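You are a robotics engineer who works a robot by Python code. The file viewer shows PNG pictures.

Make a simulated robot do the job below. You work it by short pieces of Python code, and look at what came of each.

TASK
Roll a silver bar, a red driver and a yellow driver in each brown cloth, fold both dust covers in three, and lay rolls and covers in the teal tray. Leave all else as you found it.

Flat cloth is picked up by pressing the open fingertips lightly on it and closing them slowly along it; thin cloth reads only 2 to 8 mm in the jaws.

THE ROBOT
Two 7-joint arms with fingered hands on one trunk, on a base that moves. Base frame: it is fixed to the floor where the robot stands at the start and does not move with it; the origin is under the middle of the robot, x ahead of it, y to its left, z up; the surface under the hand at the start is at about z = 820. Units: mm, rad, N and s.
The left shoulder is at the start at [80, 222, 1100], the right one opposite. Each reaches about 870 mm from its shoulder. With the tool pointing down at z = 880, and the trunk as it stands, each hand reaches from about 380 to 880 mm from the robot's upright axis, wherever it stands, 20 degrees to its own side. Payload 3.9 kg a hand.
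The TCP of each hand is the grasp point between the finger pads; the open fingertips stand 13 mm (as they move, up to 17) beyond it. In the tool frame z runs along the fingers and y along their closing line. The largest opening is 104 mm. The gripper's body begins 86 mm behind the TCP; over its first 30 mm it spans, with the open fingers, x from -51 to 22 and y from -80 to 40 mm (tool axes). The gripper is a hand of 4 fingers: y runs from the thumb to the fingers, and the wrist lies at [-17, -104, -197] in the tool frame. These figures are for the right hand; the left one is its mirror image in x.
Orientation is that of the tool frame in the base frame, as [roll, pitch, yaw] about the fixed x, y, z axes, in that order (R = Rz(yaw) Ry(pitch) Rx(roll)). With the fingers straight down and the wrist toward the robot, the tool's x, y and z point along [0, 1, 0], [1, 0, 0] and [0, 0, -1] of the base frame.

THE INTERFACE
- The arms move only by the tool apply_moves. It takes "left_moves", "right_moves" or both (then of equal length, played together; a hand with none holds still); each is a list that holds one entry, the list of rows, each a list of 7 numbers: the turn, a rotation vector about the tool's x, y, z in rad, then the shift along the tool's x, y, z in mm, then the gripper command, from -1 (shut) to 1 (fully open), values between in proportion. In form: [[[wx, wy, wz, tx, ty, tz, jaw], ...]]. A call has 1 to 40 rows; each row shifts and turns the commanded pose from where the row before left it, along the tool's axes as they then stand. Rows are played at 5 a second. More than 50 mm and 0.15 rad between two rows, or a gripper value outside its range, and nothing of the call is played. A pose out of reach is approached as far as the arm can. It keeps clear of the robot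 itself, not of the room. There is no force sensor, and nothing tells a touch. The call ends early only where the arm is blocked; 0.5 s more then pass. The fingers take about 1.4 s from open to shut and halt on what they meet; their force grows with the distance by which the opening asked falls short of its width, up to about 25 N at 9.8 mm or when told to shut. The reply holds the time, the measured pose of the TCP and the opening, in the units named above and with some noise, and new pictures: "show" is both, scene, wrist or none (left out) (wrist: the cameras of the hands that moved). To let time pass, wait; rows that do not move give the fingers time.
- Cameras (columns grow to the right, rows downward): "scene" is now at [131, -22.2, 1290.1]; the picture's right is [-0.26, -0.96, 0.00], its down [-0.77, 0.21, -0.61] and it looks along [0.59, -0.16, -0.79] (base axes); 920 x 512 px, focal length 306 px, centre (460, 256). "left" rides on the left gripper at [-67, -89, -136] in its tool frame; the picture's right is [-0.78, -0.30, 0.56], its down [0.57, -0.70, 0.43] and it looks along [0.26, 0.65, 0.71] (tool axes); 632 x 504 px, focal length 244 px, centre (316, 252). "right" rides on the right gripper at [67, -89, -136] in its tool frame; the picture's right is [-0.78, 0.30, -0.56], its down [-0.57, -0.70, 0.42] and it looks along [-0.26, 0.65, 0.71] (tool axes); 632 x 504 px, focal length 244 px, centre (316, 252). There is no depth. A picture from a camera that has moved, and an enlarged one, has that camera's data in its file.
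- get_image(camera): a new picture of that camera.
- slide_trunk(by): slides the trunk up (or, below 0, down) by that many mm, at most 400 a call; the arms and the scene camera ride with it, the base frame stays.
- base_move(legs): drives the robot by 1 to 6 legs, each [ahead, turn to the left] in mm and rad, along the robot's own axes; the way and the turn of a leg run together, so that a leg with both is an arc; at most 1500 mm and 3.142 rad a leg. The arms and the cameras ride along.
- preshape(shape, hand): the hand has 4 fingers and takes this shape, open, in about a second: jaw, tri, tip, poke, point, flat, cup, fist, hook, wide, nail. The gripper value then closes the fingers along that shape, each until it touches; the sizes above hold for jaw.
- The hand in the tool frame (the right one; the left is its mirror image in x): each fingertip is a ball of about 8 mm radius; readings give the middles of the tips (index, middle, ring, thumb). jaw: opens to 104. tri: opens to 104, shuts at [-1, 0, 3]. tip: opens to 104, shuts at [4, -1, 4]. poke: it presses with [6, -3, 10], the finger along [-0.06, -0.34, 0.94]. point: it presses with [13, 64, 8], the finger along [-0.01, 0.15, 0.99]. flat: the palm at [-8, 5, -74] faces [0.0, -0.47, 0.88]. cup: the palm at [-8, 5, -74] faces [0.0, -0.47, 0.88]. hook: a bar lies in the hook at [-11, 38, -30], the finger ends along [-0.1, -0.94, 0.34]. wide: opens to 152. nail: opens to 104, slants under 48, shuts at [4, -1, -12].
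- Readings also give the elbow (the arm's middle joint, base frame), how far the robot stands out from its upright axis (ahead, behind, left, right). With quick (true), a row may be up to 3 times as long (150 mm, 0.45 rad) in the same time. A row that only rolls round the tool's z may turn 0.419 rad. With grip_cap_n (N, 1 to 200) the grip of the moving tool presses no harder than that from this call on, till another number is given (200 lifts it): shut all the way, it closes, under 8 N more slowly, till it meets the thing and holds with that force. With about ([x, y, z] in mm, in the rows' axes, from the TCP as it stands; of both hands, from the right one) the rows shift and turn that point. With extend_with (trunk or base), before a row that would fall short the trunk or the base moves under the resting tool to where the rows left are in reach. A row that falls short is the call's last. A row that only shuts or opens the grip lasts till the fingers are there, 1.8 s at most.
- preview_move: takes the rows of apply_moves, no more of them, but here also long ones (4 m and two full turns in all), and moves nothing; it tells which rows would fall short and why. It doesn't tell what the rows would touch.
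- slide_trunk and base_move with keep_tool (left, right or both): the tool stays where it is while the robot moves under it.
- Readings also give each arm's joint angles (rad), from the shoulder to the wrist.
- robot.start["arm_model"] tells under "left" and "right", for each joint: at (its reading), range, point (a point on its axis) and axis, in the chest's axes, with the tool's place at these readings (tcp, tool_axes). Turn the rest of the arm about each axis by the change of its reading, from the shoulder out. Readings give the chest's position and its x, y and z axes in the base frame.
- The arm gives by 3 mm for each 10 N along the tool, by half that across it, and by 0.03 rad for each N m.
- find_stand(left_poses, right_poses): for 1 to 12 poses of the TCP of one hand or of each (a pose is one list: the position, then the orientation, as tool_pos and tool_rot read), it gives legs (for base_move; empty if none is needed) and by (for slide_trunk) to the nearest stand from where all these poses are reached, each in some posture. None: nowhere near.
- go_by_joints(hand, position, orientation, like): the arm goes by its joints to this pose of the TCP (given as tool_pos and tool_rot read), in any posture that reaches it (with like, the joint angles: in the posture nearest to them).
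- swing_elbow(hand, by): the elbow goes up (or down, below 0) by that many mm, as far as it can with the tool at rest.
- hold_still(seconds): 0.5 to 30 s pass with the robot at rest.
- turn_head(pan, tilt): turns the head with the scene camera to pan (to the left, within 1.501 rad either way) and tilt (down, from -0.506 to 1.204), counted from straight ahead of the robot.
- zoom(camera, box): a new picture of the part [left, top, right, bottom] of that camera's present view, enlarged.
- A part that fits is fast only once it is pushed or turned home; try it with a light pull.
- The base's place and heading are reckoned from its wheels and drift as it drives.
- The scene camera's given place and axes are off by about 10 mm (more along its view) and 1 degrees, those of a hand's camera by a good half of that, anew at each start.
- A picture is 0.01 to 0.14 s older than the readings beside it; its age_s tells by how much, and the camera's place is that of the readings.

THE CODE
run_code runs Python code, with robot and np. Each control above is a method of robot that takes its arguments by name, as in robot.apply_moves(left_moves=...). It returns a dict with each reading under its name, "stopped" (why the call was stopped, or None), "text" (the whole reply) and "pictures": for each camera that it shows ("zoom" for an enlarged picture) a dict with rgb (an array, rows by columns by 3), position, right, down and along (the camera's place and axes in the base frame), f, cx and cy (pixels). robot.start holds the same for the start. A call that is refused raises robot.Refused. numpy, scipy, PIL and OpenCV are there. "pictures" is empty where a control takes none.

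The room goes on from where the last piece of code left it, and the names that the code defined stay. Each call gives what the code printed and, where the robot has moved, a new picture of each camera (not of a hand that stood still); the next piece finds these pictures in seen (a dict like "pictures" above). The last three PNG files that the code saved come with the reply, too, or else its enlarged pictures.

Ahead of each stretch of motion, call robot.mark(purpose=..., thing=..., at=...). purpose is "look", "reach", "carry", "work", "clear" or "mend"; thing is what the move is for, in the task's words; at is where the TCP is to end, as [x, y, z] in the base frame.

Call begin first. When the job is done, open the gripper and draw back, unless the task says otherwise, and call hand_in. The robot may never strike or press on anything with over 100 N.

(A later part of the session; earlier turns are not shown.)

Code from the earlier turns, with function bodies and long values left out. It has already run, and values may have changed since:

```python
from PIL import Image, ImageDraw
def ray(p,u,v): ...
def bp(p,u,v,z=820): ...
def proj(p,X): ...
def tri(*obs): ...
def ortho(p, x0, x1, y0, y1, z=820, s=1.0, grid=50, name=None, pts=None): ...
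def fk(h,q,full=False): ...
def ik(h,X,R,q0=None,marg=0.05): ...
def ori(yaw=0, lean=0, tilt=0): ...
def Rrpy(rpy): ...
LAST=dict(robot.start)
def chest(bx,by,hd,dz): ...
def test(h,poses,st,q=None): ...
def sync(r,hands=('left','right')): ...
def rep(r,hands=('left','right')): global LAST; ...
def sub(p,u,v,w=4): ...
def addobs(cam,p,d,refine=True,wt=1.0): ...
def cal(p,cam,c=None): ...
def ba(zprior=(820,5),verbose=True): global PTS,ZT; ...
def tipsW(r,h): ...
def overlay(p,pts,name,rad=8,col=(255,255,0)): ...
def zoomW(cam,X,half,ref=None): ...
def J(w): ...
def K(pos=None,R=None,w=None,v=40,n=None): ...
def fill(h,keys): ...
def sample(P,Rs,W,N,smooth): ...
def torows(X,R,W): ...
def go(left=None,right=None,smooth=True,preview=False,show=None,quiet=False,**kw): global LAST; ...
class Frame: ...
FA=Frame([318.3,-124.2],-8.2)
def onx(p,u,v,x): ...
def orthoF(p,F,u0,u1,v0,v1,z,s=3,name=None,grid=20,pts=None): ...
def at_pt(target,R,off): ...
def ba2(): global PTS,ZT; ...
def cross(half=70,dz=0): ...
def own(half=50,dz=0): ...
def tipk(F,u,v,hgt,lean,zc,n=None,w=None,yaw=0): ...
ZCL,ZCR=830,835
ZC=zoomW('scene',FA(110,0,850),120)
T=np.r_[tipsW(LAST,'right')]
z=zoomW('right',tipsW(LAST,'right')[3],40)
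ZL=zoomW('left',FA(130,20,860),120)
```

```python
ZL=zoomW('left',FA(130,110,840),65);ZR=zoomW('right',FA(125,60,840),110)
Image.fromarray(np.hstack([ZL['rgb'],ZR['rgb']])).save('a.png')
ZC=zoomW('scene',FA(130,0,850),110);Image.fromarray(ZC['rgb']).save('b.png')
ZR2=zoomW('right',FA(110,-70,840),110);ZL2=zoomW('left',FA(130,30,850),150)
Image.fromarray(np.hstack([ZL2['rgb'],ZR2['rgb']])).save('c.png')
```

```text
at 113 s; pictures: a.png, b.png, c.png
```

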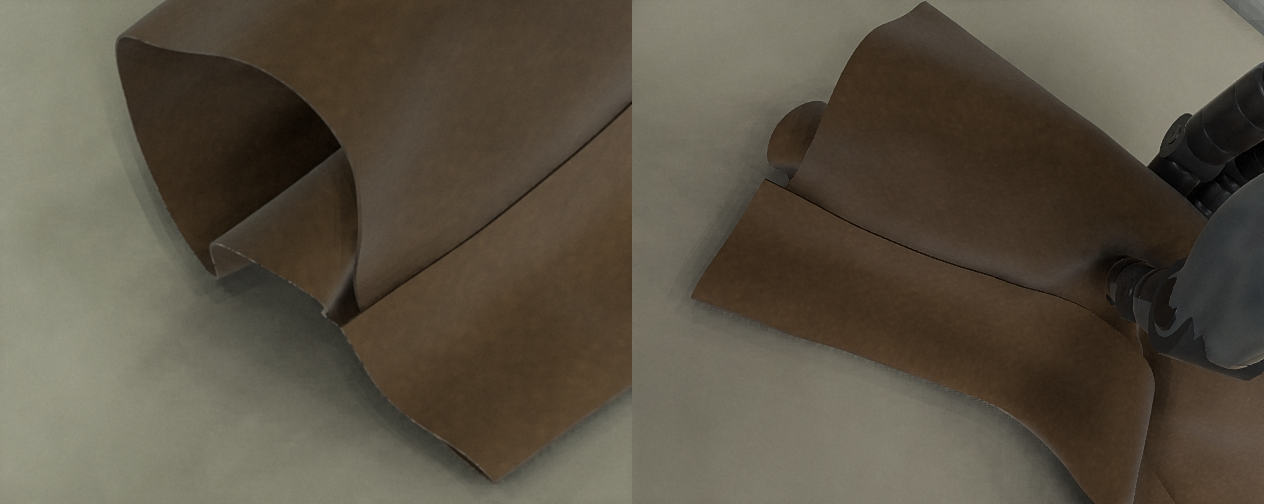

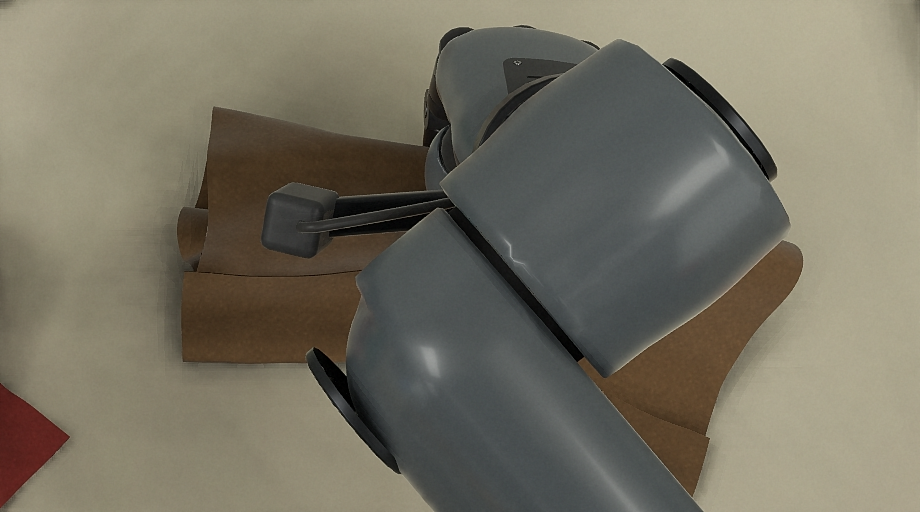

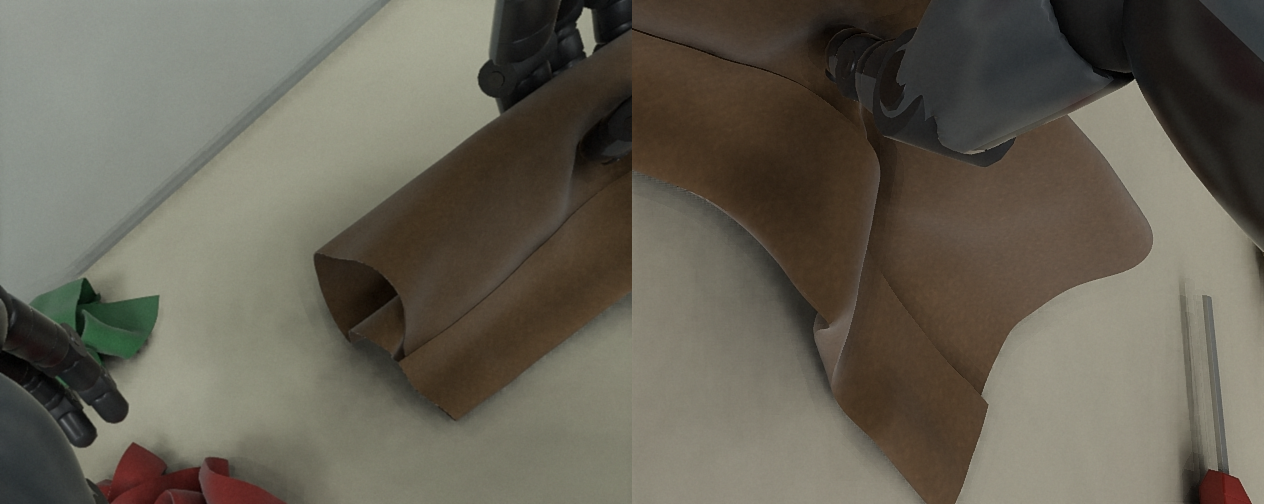

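```python
robot.mark(purpose='mend',thing='roll',at=FA(60,-103,870).tolist())
r=go(right=[K(FA(118,6,866),n=2),K(FA(116,6,866),w=46,n=3),K(FA(110,-5,900),n=2),K(FA(70,-103,895),w=44,n=4)])
ZC=zoomW('scene',FA(110,0,850),120);Image.fromarray(ZC['rgb']).save('a.png')
ZL=zoomW('left',FA(110,100,835),90);ZR=zoomW('right',FA(100,0,840),150);Image.fromarray(np.hstack([ZL['rgb'],ZR['rgb']])).save('c.png')
```

```text
t 116.6 stopped None chest [0.8, 0.6, 1277.5]
  right [ 373.6 -235.3  895.9] d [0.71 0.83 0.9 ] dR [-0.1  0.1 -0.2] w 44.2 elb [-56.2, -355.0, 1049.0] q [-0.515, 0.545, -0.419, 2.423, -0.157, -1.213, 0.73]
    tips [[8.5, 29.9, 4.1], [-10.5, 30.4, 4.6], [-31.7, 30.1, 0.2], [-0.2, -30.9, 3.0]] z [891.8, 891.3, 895.7, 892.9]
at 117 s; pictures: scene, right, a.png, c.png
```

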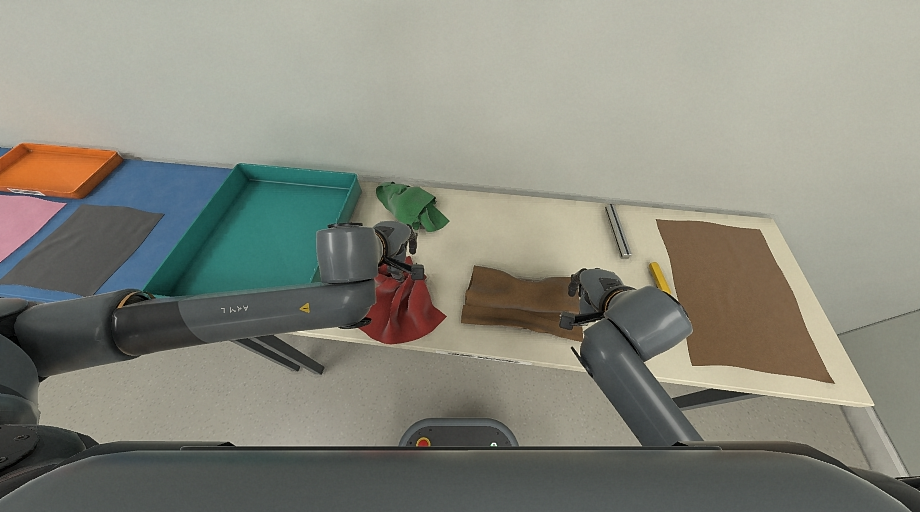

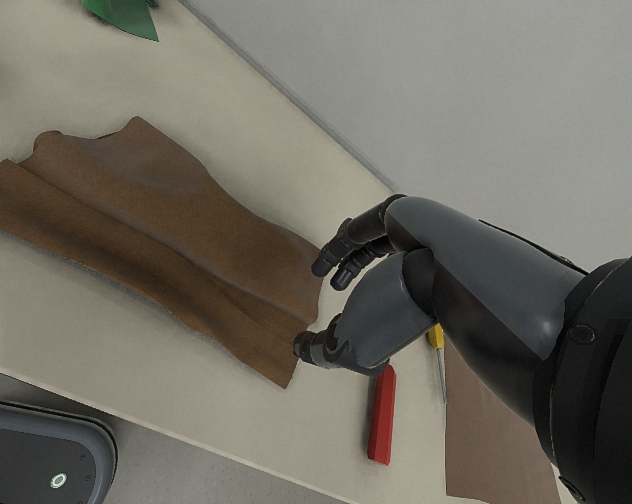

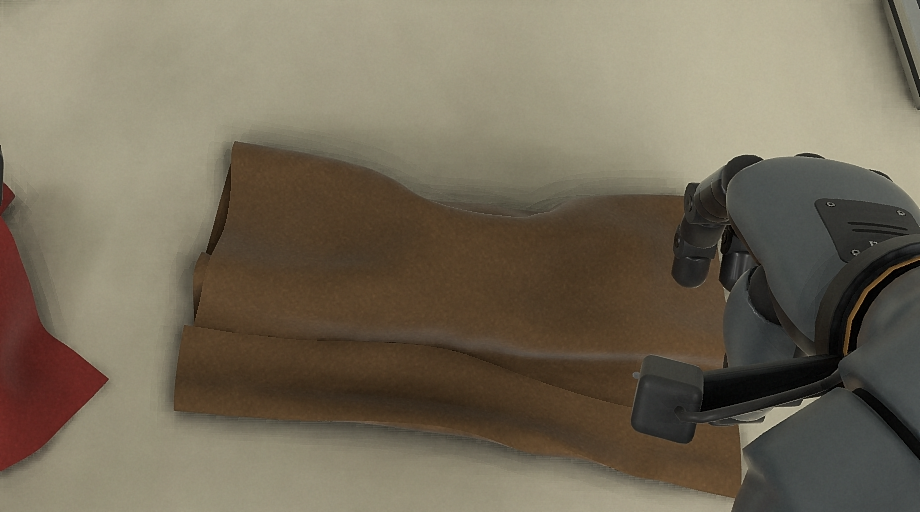

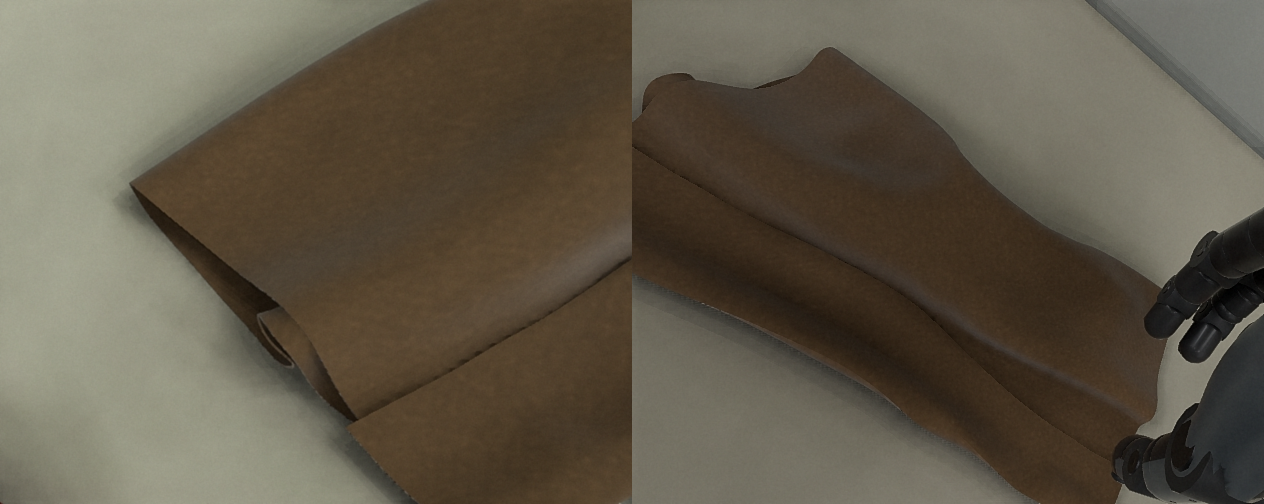

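```python
T=np.r_[tipsW(LAST,'right')]
orthoF(ZC,FA,-10,200,-150,150,826,s=3,name='a.png',pts=T)
orthoF(cal(seen['right'],'right'),FA,-10,200,-150,150,828,s=3,name='b.png',pts=T)
```

```text
at 117 s; pictures: a.png, b.png
```

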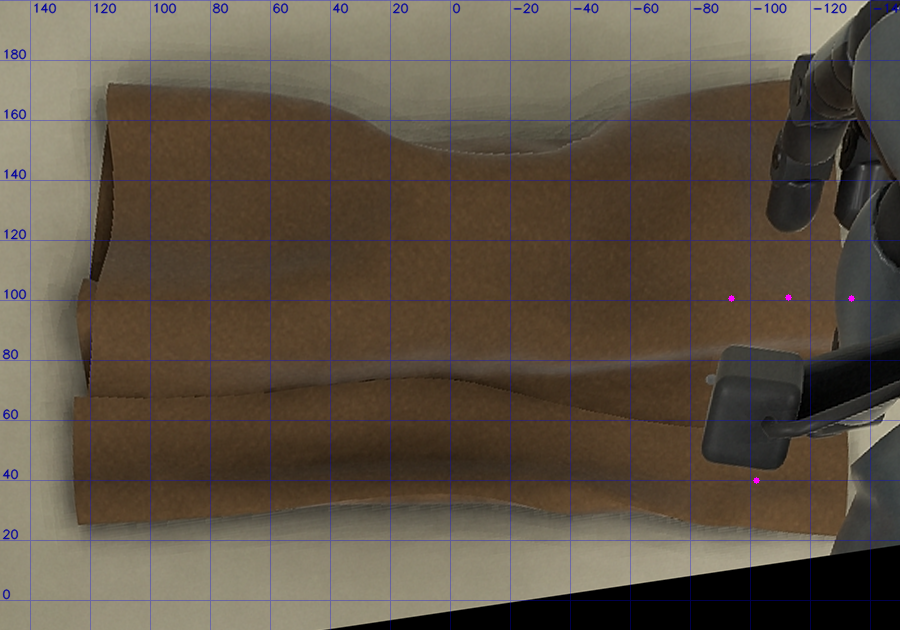

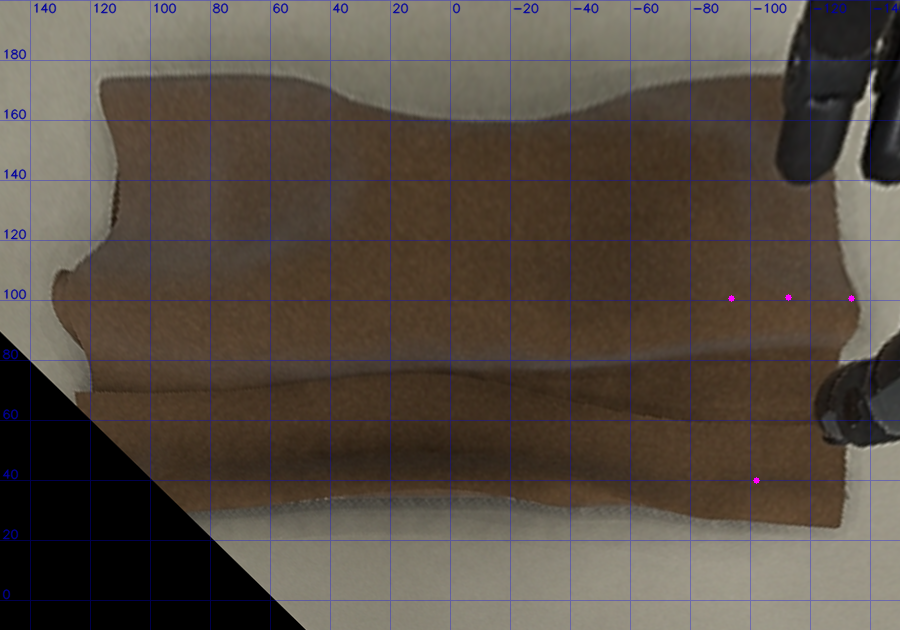

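```python
kl=[K(FA(70,170,900),FA.R(0,1),30,n=3),K(FA(38,97,850),w=22,n=3),K(FA(36,96,828.5),n=3)]
kr=[K(FA(45,-103,875),FA.R(0,0),28,n=3),K(FA(33,-103,850),w=22,n=3),K(FA(32,-103,833.5),n=3)]
r=go(left=kl,right=kr)
r=go(left=[K(FA(36,96,828.5),w=2,n=4),K(w=0,n=1)],right=[K(FA(32,-103,833.5),w=2,n=4),K(w=0,n=1)],grip_cap_n=15,smooth=False)
r=go(left=[K(FA(38,96,850),n=2)],right=[K(FA(34,-103,855),n=2)])
cross(80);own(70)
```

```text
t 118.9 stopped None chest [-0.6, 0.4, 1277.3]
  left [368.5 -35.2 830.3] d [ 0.88 -0.88  1.8 ] dR [-0.3 -0.4  0.1] w 22.3 elb [231.0, 340.0, 1060.9] q [0.548, 0.567, -1.543, 2.021, -0.101, -1.421, 1.597]
    tips [[-7.0, 16.3, 3.6], [10.4, 18.2, 3.0], [31.1, 19.7, 1.5], [0.8, -19.6, 3.1]] z [826.6, 827.1, 828.5, 827.4]
  right [ 335.3 -230.   835.3] d [0.02 0.71 1.8 ] dR [-0.1 -0.1 -0.2] w 23.7 elb [-96.9, -339.0, 1065.0] q [-0.661, 0.513, -0.476, 2.304, -0.318, -0.986, 0.792]
    tips [[8.9, 19.2, 4.2], [-10.5, 17.8, 3.7], [-30.2, 19.0, -0.8], [-0.1, -20.7, 1.8]] z [831.1, 831.6, 836.2, 833.5]
t 121.4 stopped None chest [-0.2, -0.3, 1277.1]
  left [368.7 -34.8 828.8] d [ 1.08 -0.48  0.3 ] dR [-0.3 -0.2  0.1] w 10.1 elb [229.9, 340.2, 1061.1] q [0.546, 0.569, -1.545, 2.019, -0.099, -1.419, 1.597]
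    tips [[-6.1, 7.3, 2.1], [11.1, 9.4, 1.5], [30.3, 8.3, 1.1], [0.0, -1.8, -0.6]] z [826.6, 827.1, 827.4, 829.4]
  right [ 335.3 -230.2  834.4] d [0.02 0.51 0.9 ] dR [-0.1  0.  -0.2] w 6.4 elb [-96.9, -339.0, 1065.0] q [-0.663, 0.513, -0.476, 2.304, -0.316, -0.986, 0.791]
    tips [[8.3, 7.6, 2.2], [-10.8, 8.1, 2.3], [-30.4, 6.3, -0.8], [0.1, 0.0, -0.9]] z [832.2, 832.1, 835.3, 835.3]
t 122.3 stopped None chest [-0.0, -0.4, 1277.1]
  left [370.4 -33.7 849. ] d [ 0.8  0.9 -1. ] dR [-0.2 -0.1  0.1] w 1.6 elb [232.9, 342.9, 1063.9] q [0.555, 0.579, -1.515, 2.075, -0.07, -1.464, 1.569]
    tips [[-8.1, 10.1, 4.1], [11.2, 8.8, 4.3], [29.6, 5.1, 1.2], [0.2, -7.3, 3.6]] z [844.8, 844.5, 847.6, 845.5]
  right [ 337.2 -230.1  855.8] d [-0.06  0.9   0.8 ] dR [-0.1  0.  -0.2] w 0.0 elb [-96.1, -341.8, 1066.0] q [-0.658, 0.525, -0.469, 2.368, -0.291, -1.047, 0.771]
    tips [[6.9, 5.9, 4.7], [-10.8, 3.1, 3.7], [-30.0, 1.9, 0.4], [0.2, -5.2, 3.4]] z [851.1, 852.1, 855.5, 852.4]
at 127 s; pictures: scene, right, left, x.png, w.png
```

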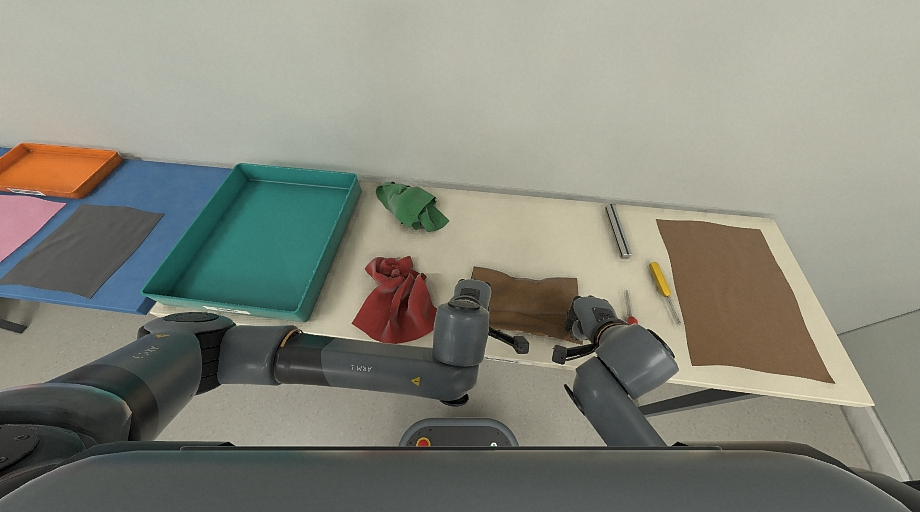

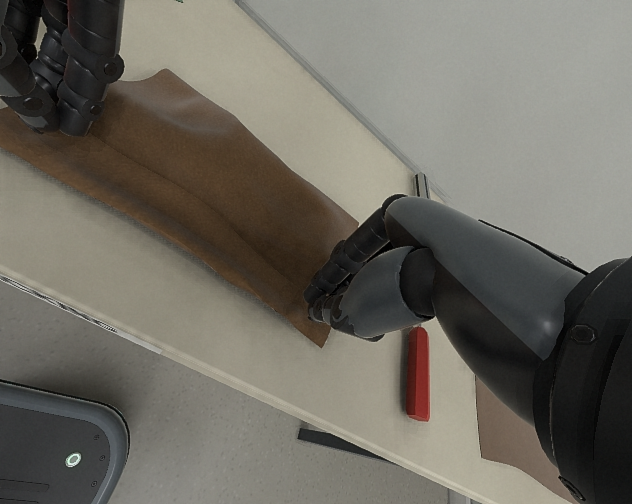

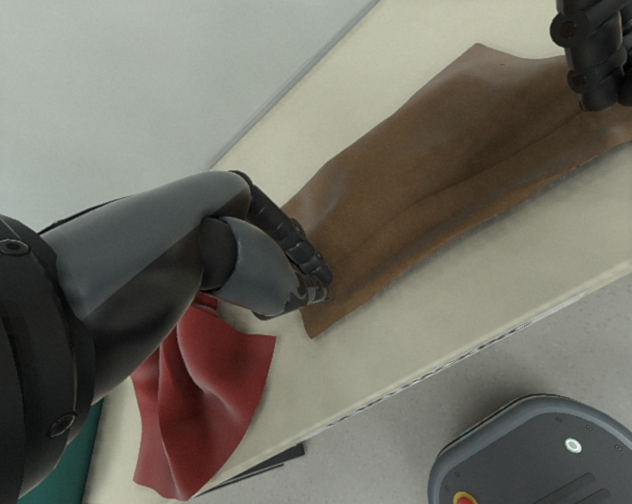

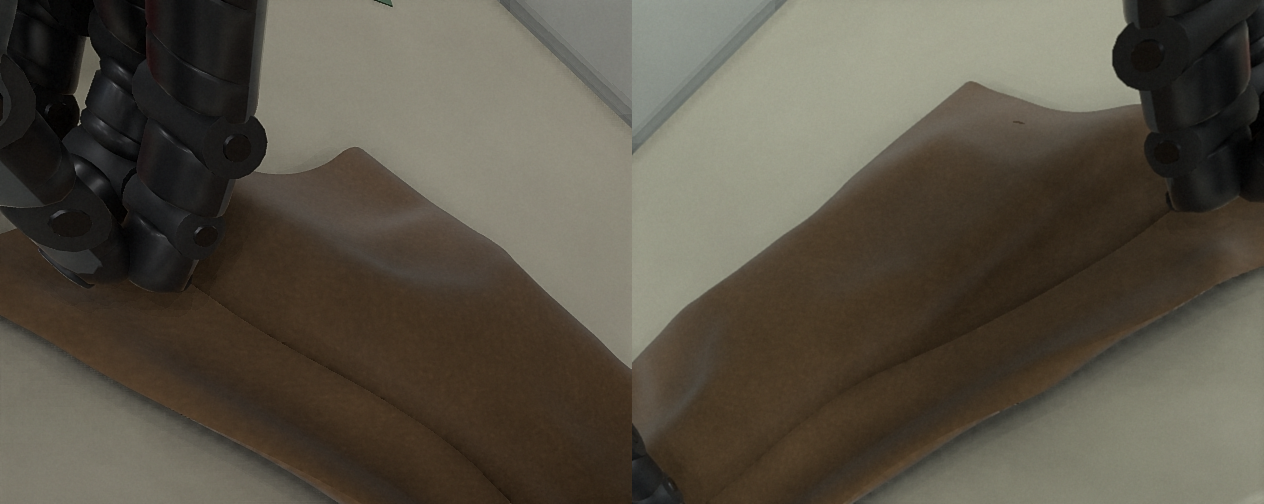

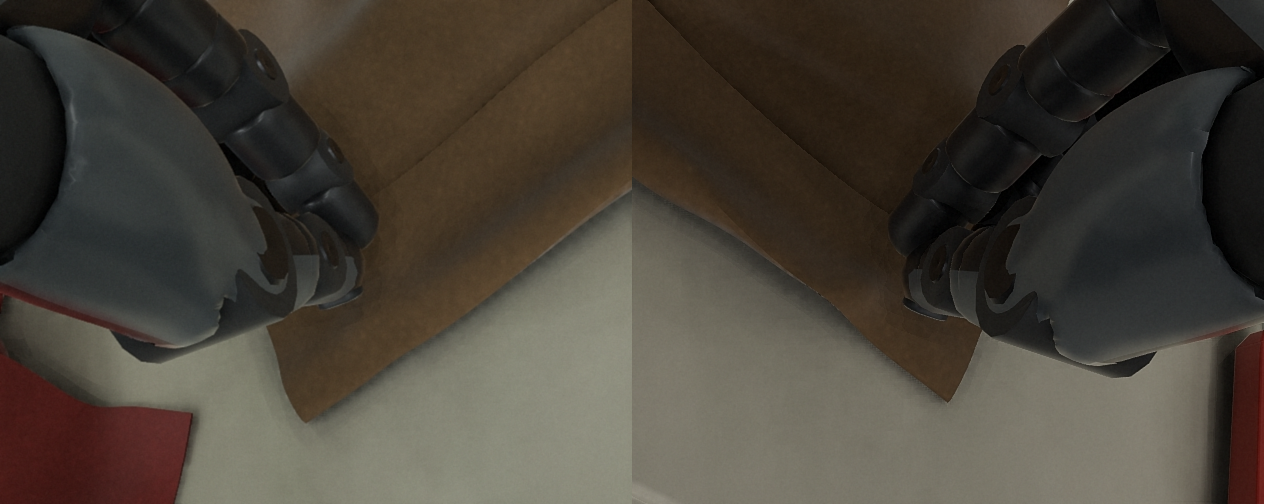

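```python
Sref=cal(seen['scene'],'scene')
robot.mark(purpose='mend',thing='roll',at=[202,-268,856])
r=robot.base_move(legs=[[-100,-0.14]]);sync(r);rep(r);print(r['robot x, y, heading'])
```

```text
t 129.6 stopped None chest [-96.6, 7.9, 1276.9]
  left [264.6 -78.6 849.1] d [0. 0. 0.] dR [0. 0. 0.] w 0.0 elb [181.8, 312.9, 1063.2] q [0.555, 0.578, -1.515, 2.075, -0.072, -1.466, 1.569]
    tips [[-7.4, 6.9, 4.1], [10.6, 5.1, 4.9], [29.8, 3.4, 0.4], [1.2, -2.5, 2.3]] z [844.9, 844.1, 848.5, 846.8]
  right [ 203.9 -267.6  855.4] d [0. 0. 0.] dR [0. 0. 0.] w 0.0 elb [-242.0, -316.9, 1065.8] q [-0.66, 0.524, -0.469, 2.37, -0.291, -1.045, 0.771]
    tips [[7.2, 5.4, 3.9], [-10.5, 4.2, 3.6], [-30.4, 3.7, 0.2], [-0.6, -4.0, 1.6]] z [851.5, 851.8, 855.3, 853.8]
[-100.1, 4.0, -0.148]
at 130 s; pictures: scene, right, left
```

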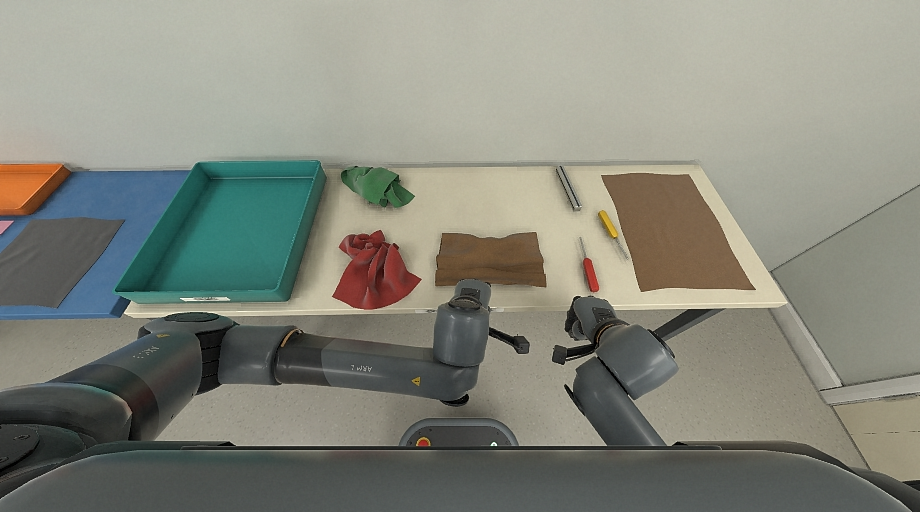

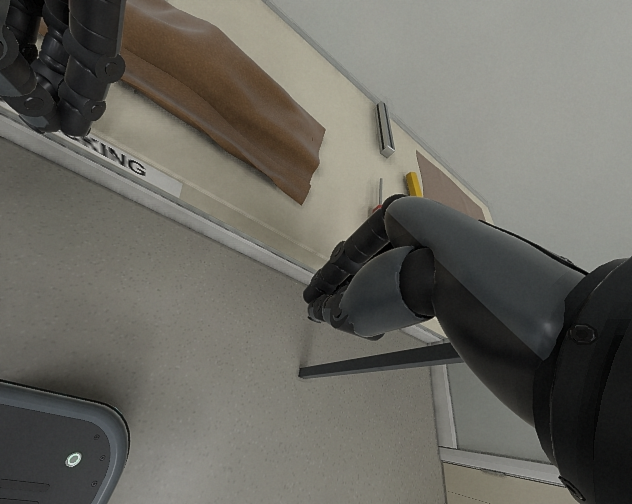

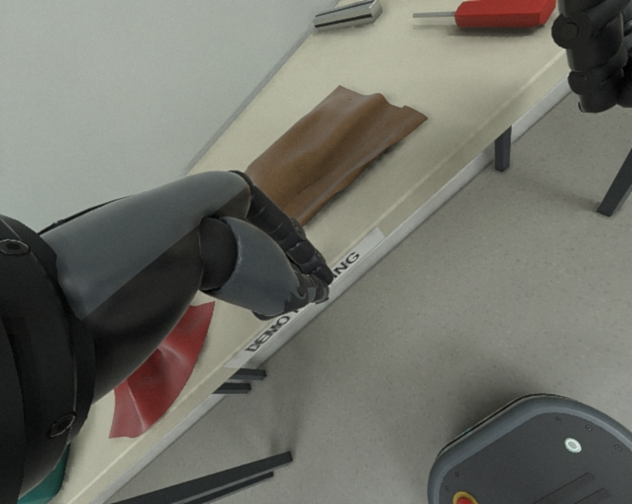

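```python
Sn=seen['scene'];c=cal(Sn,'scene')
def rigid(A,B):
    A=np.array(A);B=np.array(B);a=A-A.mean(0);b=B-B.mean(0);th=np.arctan2((a[:,0]*b[:,1]-a[:,1]*b[:,0]).sum(),(a*b).sum())
    M=np.array([[np.cos(th),-np.sin(th)],[np.sin(th),np.cos(th)]]);t=B.mean(0)-M@A.mean(0);return th,M,t,np.abs(A@M.T+t-B).max()
A=[];B=[]
for n in('BFL','BFR','BNL','BNR','G1','R1','R2'):
    u,v=proj(c,np.r_[PTS[n],ZT]);uu,vv=sub(Sn,u,v);X=bp(c,uu,vv,ZT)[:2];print(n,X-PTS[n]);A.append(PTS[n]);B.append(X)
th,M,t,e=rigid(A,B);print(np.degrees(th),t,e)
FA=Frame(M@FA.o+t,FA.yaw+np.degrees(th));print(FA.o,FA.yaw)
ZC=zoomW('scene',FA(100,0,835),110);orthoF(ZC,FA,-50,200,-150,150,826,s=3,name='a.png')
```

```text
BFL [0.91 1.51]
BFR [1.87 1.45]
BNL [0.99 0.52]
BNR [2.35 2.05]
G1 [0.68 1.18]
R1 [1.3  1.65]
R2 [1.58 1.09]
0.031524927148824704 [1.21 1.1 ] 0.8142634687251302
[ 319.58 -122.92] -8.168475072851175
at 133 s; pictures: a.png
```

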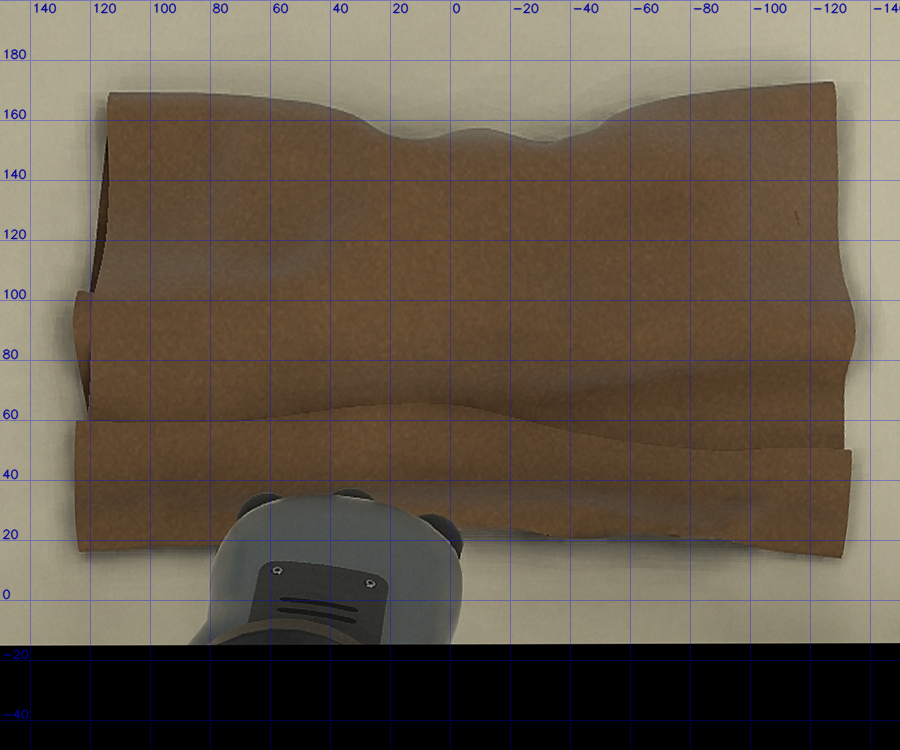

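```python
robot.mark(purpose='mend',thing='roll',at=FA(38,-103,833).tolist())
kl=[K(FA(-10,70,868),FA.R(-3,1),30,n=2),K(FA(36,97,860),FA.R(0,1.4),46,n=3),K(FA(37,97,827.5),n=4)]
kr=[K(FA(-30,-135,875),FA.R(-3,0),30,n=2),K(FA(35,-103,865),FA.R(0,.2),46,n=3),K(FA(36,-103,832),n=4)]
r=go(left=kl,right=kr)
r=go(left=[K(FA(25,97,827.5),w=22,n=5)],right=[K(FA(24,-103,832),w=22,n=5)])
cross(90);own(70)
```

```text
t 135.4 stopped None chest [-99.1, 8.6, 1276.7]
  left [369.5 -32.7 831.7] d [-0.48 -0.53  4.2 ] dR [-0.2 -0.7  0. ] w 45.3 elb [194.0, 332.9, 1083.0] q [0.588, 0.668, -1.365, 1.916, 0.058, -1.306, 1.553]
    tips [[-10.0, 31.5, 3.9], [10.2, 30.5, 4.8], [32.1, 31.3, -0.5], [-0.2, -31.1, 2.3]] z [827.5, 826.5, 831.8, 829.8]
  right [ 339.2 -229.4  835.6] d [-1.38  0.59  3.6 ] dR [ 0.1 -0.4 -0.1] w 45.5 elb [-100.1, -323.1, 1007.0] q [-0.162, 0.426, -0.538, 2.028, -0.106, -1.129, 0.672]
    tips [[9.9, 31.0, 4.1], [-11.3, 29.9, 4.2], [-32.0, 30.4, 0.5], [0.1, -31.8, 2.3]] z [831.6, 831.5, 835.1, 833.2]
t 136.8 stopped None chest [-98.6, 8.2, 1276.4]
  left [358.9 -31.5 831.1] d [ 0.8  -1.04  3.6 ] dR [-0.4 -0.7  0. ] w 26.2 elb [188.7, 337.1, 1080.9] q [0.569, 0.675, -1.374, 1.944, 0.03, -1.319, 1.566]
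    tips [[-9.1, 19.7, 3.8], [11.4, 20.9, 3.4], [31.0, 18.7, 0.1], [-0.4, -19.6, 3.4]] z [827.1, 827.4, 830.6, 827.9]
  right [ 328.1 -228.3  834.4] d [-0.6  -0.01  2.4 ] dR [ 0.2 -0.3 -0. ] w 24.2 elb [-111.0, -323.0, 1008.0] q [-0.199, 0.431, -0.543, 2.056, -0.12, -1.126, 0.675]
    tips [[7.4, 16.4, 2.7], [-10.4, 18.6, 2.8], [-31.2, 16.0, -0.7], [1.5, -12.6, 1.1]] z [831.7, 831.6, 835.0, 833.3]
at 138 s; pictures: scene, right, left, x.png, w.png
```

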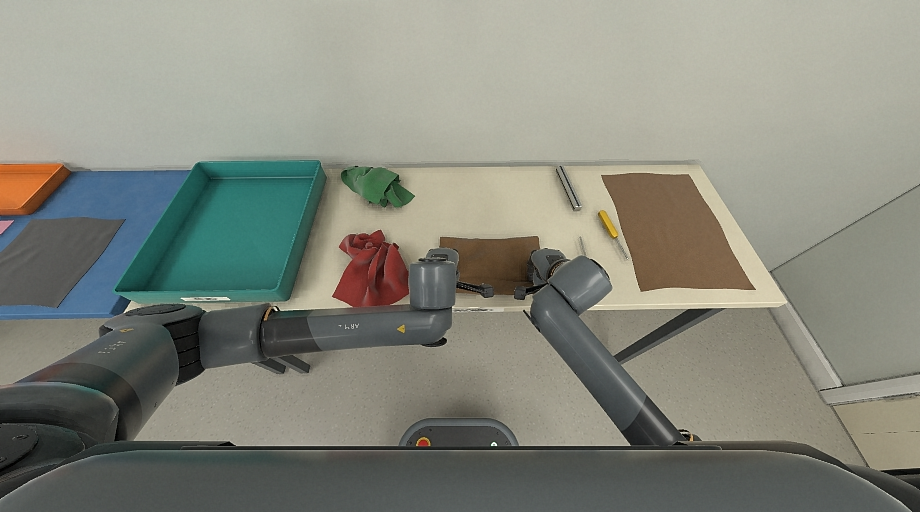

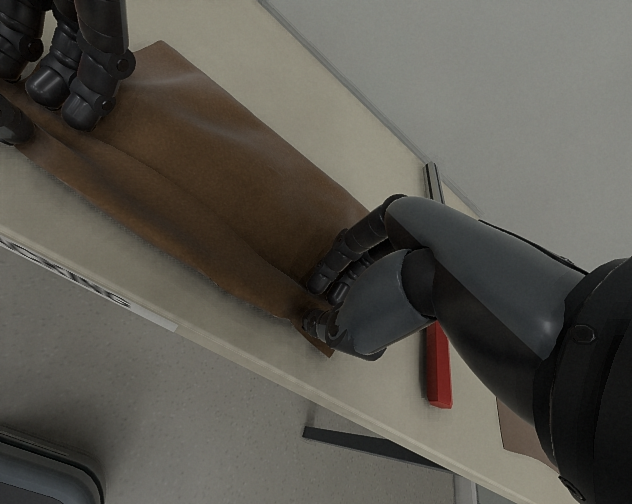

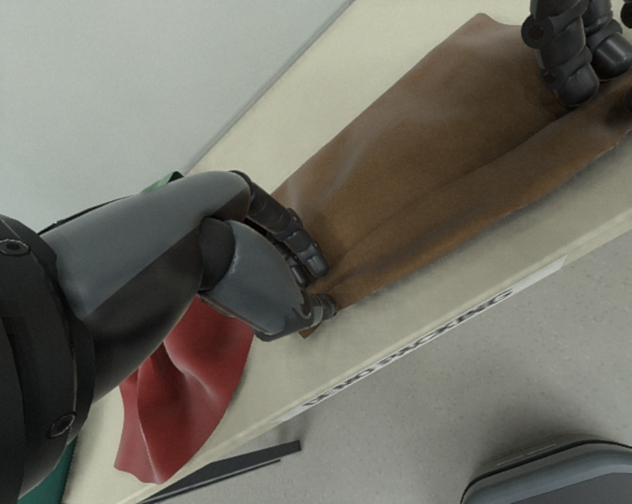

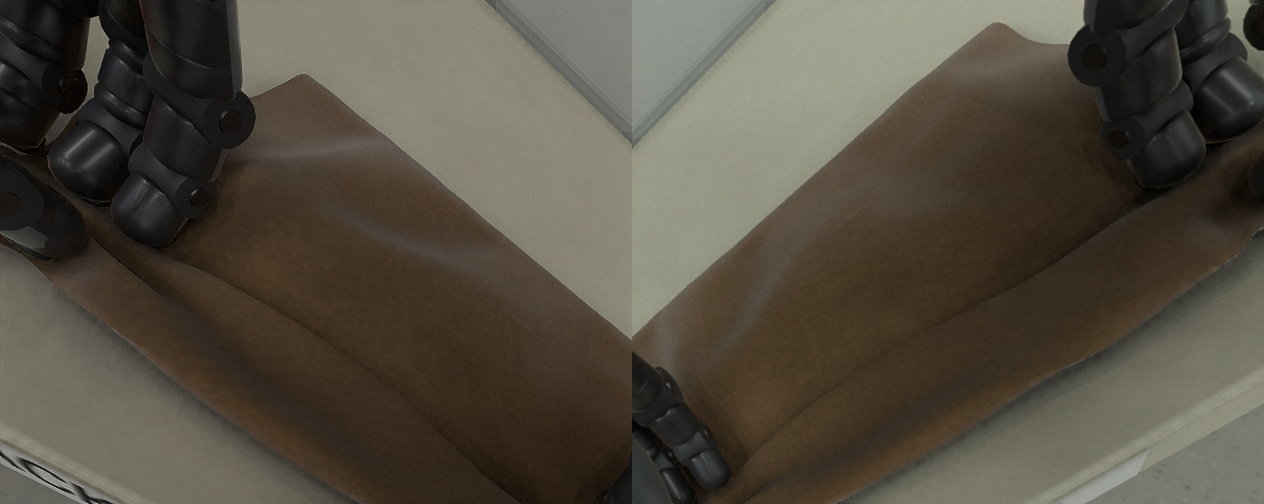

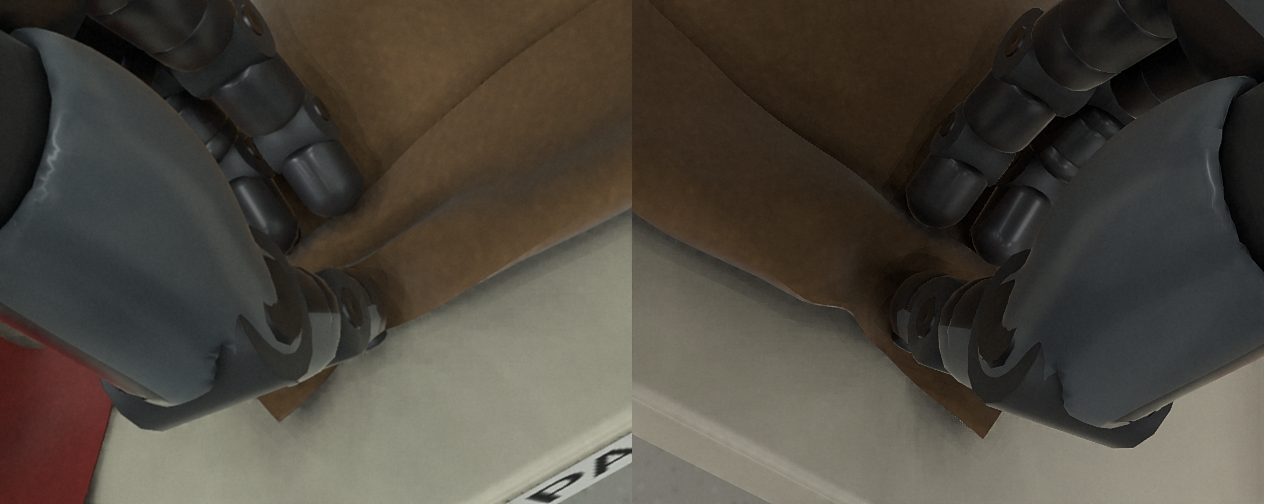

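```python
r=go(left=[K(FA(15,97,827.5),FA.R(0,1),w=4,n=4),K(w=0,n=1)],right=[K(FA(14,-103,831.5),FA.R(0,0),w=4,n=4),K(w=0,n=1)],smooth=False)
r=go(left=[K(FA(19,97,853),n=2)],right=[K(FA(18,-103,858),n=2)])
cross(90);own(70)
```

```text
t 140.0 stopped None chest [-98.5, 8.3, 1276.4]
  left [347.4 -30.3 830.4] d [-0.81 -1.26  2.9 ] dR [-0.4 -0.2  0. ] w 9.4 elb [184.0, 338.9, 1078.1] q [0.55, 0.681, -1.382, 1.967, 0.007, -1.333, 1.576]
    tips [[-7.8, 11.4, 2.3], [11.3, 9.9, 1.6], [30.7, 9.2, -1.0], [0.1, -1.8, -0.2]] z [828.0, 828.6, 831.1, 830.6]
  right [ 318.7 -226.6  834.7] d [-0.1   0.27  3.2 ] dR [ 0.2 -0.4  0. ] w 6.9 elb [-122.1, -323.0, 1009.9] q [-0.232, 0.436, -0.548, 2.08, -0.143, -1.114, 0.681]
    tips [[8.0, 8.5, 3.1], [-11.3, 8.3, 1.6], [-30.0, 5.8, 0.1], [0.5, -3.9, -0.2]] z [831.7, 833.1, 834.5, 834.9]
t 140.9 stopped None chest [-97.7, 7.9, 1277.6]
  left [351.  -29.8 853.3] d [-1.16 -0.19  0.3 ] dR [-0.2  0.   0.1] w 6.9 elb [188.2, 342.0, 1084.0] q [0.565, 0.695, -1.349, 2.023, 0.049, -1.381, 1.546]
    tips [[-8.4, 10.3, 3.2], [10.9, 9.0, 3.0], [28.9, 6.9, 0.1], [0.0, -3.2, 0.0]] z [849.9, 850.1, 853.0, 853.4]
  right [ 321.6 -227.8  858.9] d [-1.16 -0.36  0.9 ] dR [ 0.1 -0.1 -0.1] w 6.0 elb [-114.0, -329.0, 1012.2] q [-0.206, 0.456, -0.541, 2.14, -0.108, -1.19, 0.675]
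    tips [[8.0, 8.5, 3.1], [-11.3, 8.3, 1.6], [-30.1, 4.8, -0.1], [0.5, -3.9, -0.2]] z [855.8, 857.3, 858.9, 859.1]
at 141 s; pictures: scene, right, left, x.png, w.png
```

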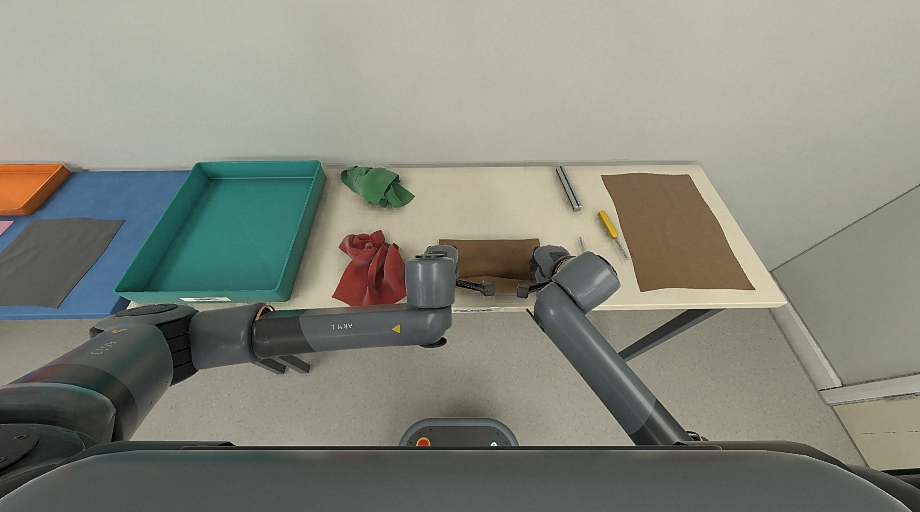

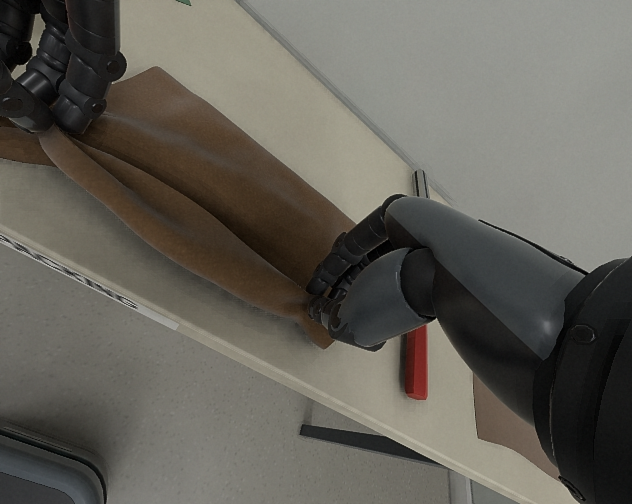

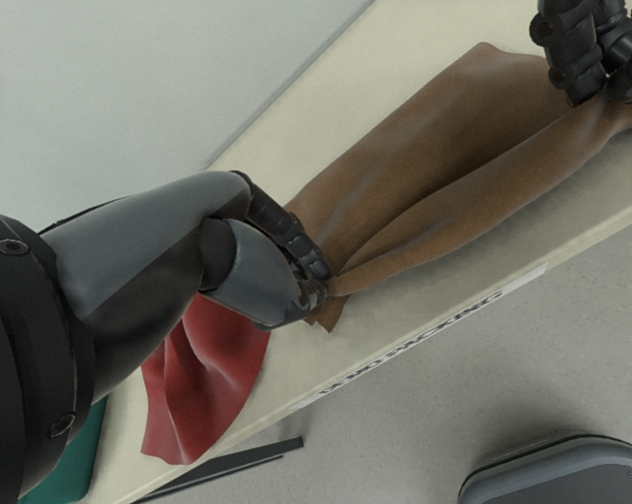

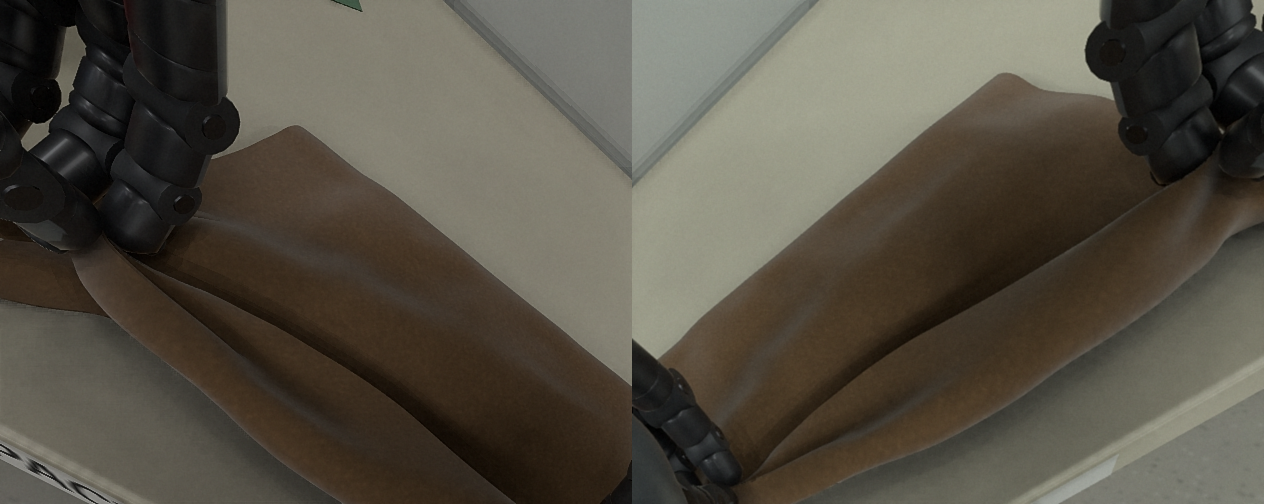

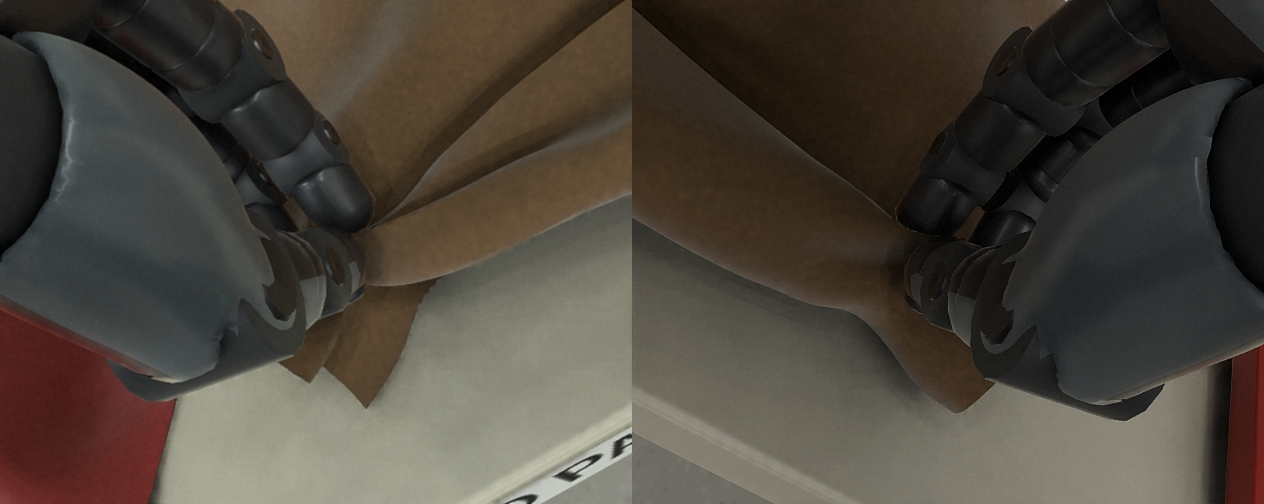

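```python
arc=[(38,72,0,2),(90,122,0,2),(160,138,2,2),(232,104,4,2)]
kl=[tipk(FA,u,97,h,l,ZCL,n) for u,h,l,n in arc];kr=[tipk(FA,u,-103,h,l,ZCR,n) for u,h,l,n in arc]
for k in kl+kr: k['n']=3
r=go(left=kl,right=kr)
ZC=zoomW('scene',FA(80,0,835),110);Image.fromarray(ZC['rgb']).save('a.png');orthoF(ZC,FA,-50,200,-150,150,826,s=3,name='b.png')
```

```text
t 144.5 stopped None chest [-97.7, 8.0, 1277.2]
  left [563.4 -59.7 933.9] d [-0.47  0.3  -0.07] dR [-0.  -0.1  0. ] w 6.9 elb [272.1, 254.8, 1147.0] q [0.96, 0.503, -1.112, 1.433, 0.553, -1.222, 1.154]
    tips [[-8.4, 10.3, 3.2], [10.9, 9.0, 3.0], [30.4, 6.2, -0.2], [0.0, -3.2, 0.0]] z [930.0, 930.3, 933.7, 934.1]
  right [ 534.4 -258.1  938. ] d [-1.05 -0.13 -0.97] dR [ 0.1 -0.1  0.2] w 6.2 elb [108.0, -318.1, 1054.8] q [0.531, 0.346, -0.396, 1.52, 0.255, -1.346, 0.518]
    tips [[8.0, 8.5, 3.1], [-11.3, 8.3, 1.6], [-30.1, 4.8, -0.1], [0.5, -3.9, -0.2]] z [934.3, 935.8, 937.7, 938.5]
at 145 s; pictures: scene, right, left, a.png, b.png
```

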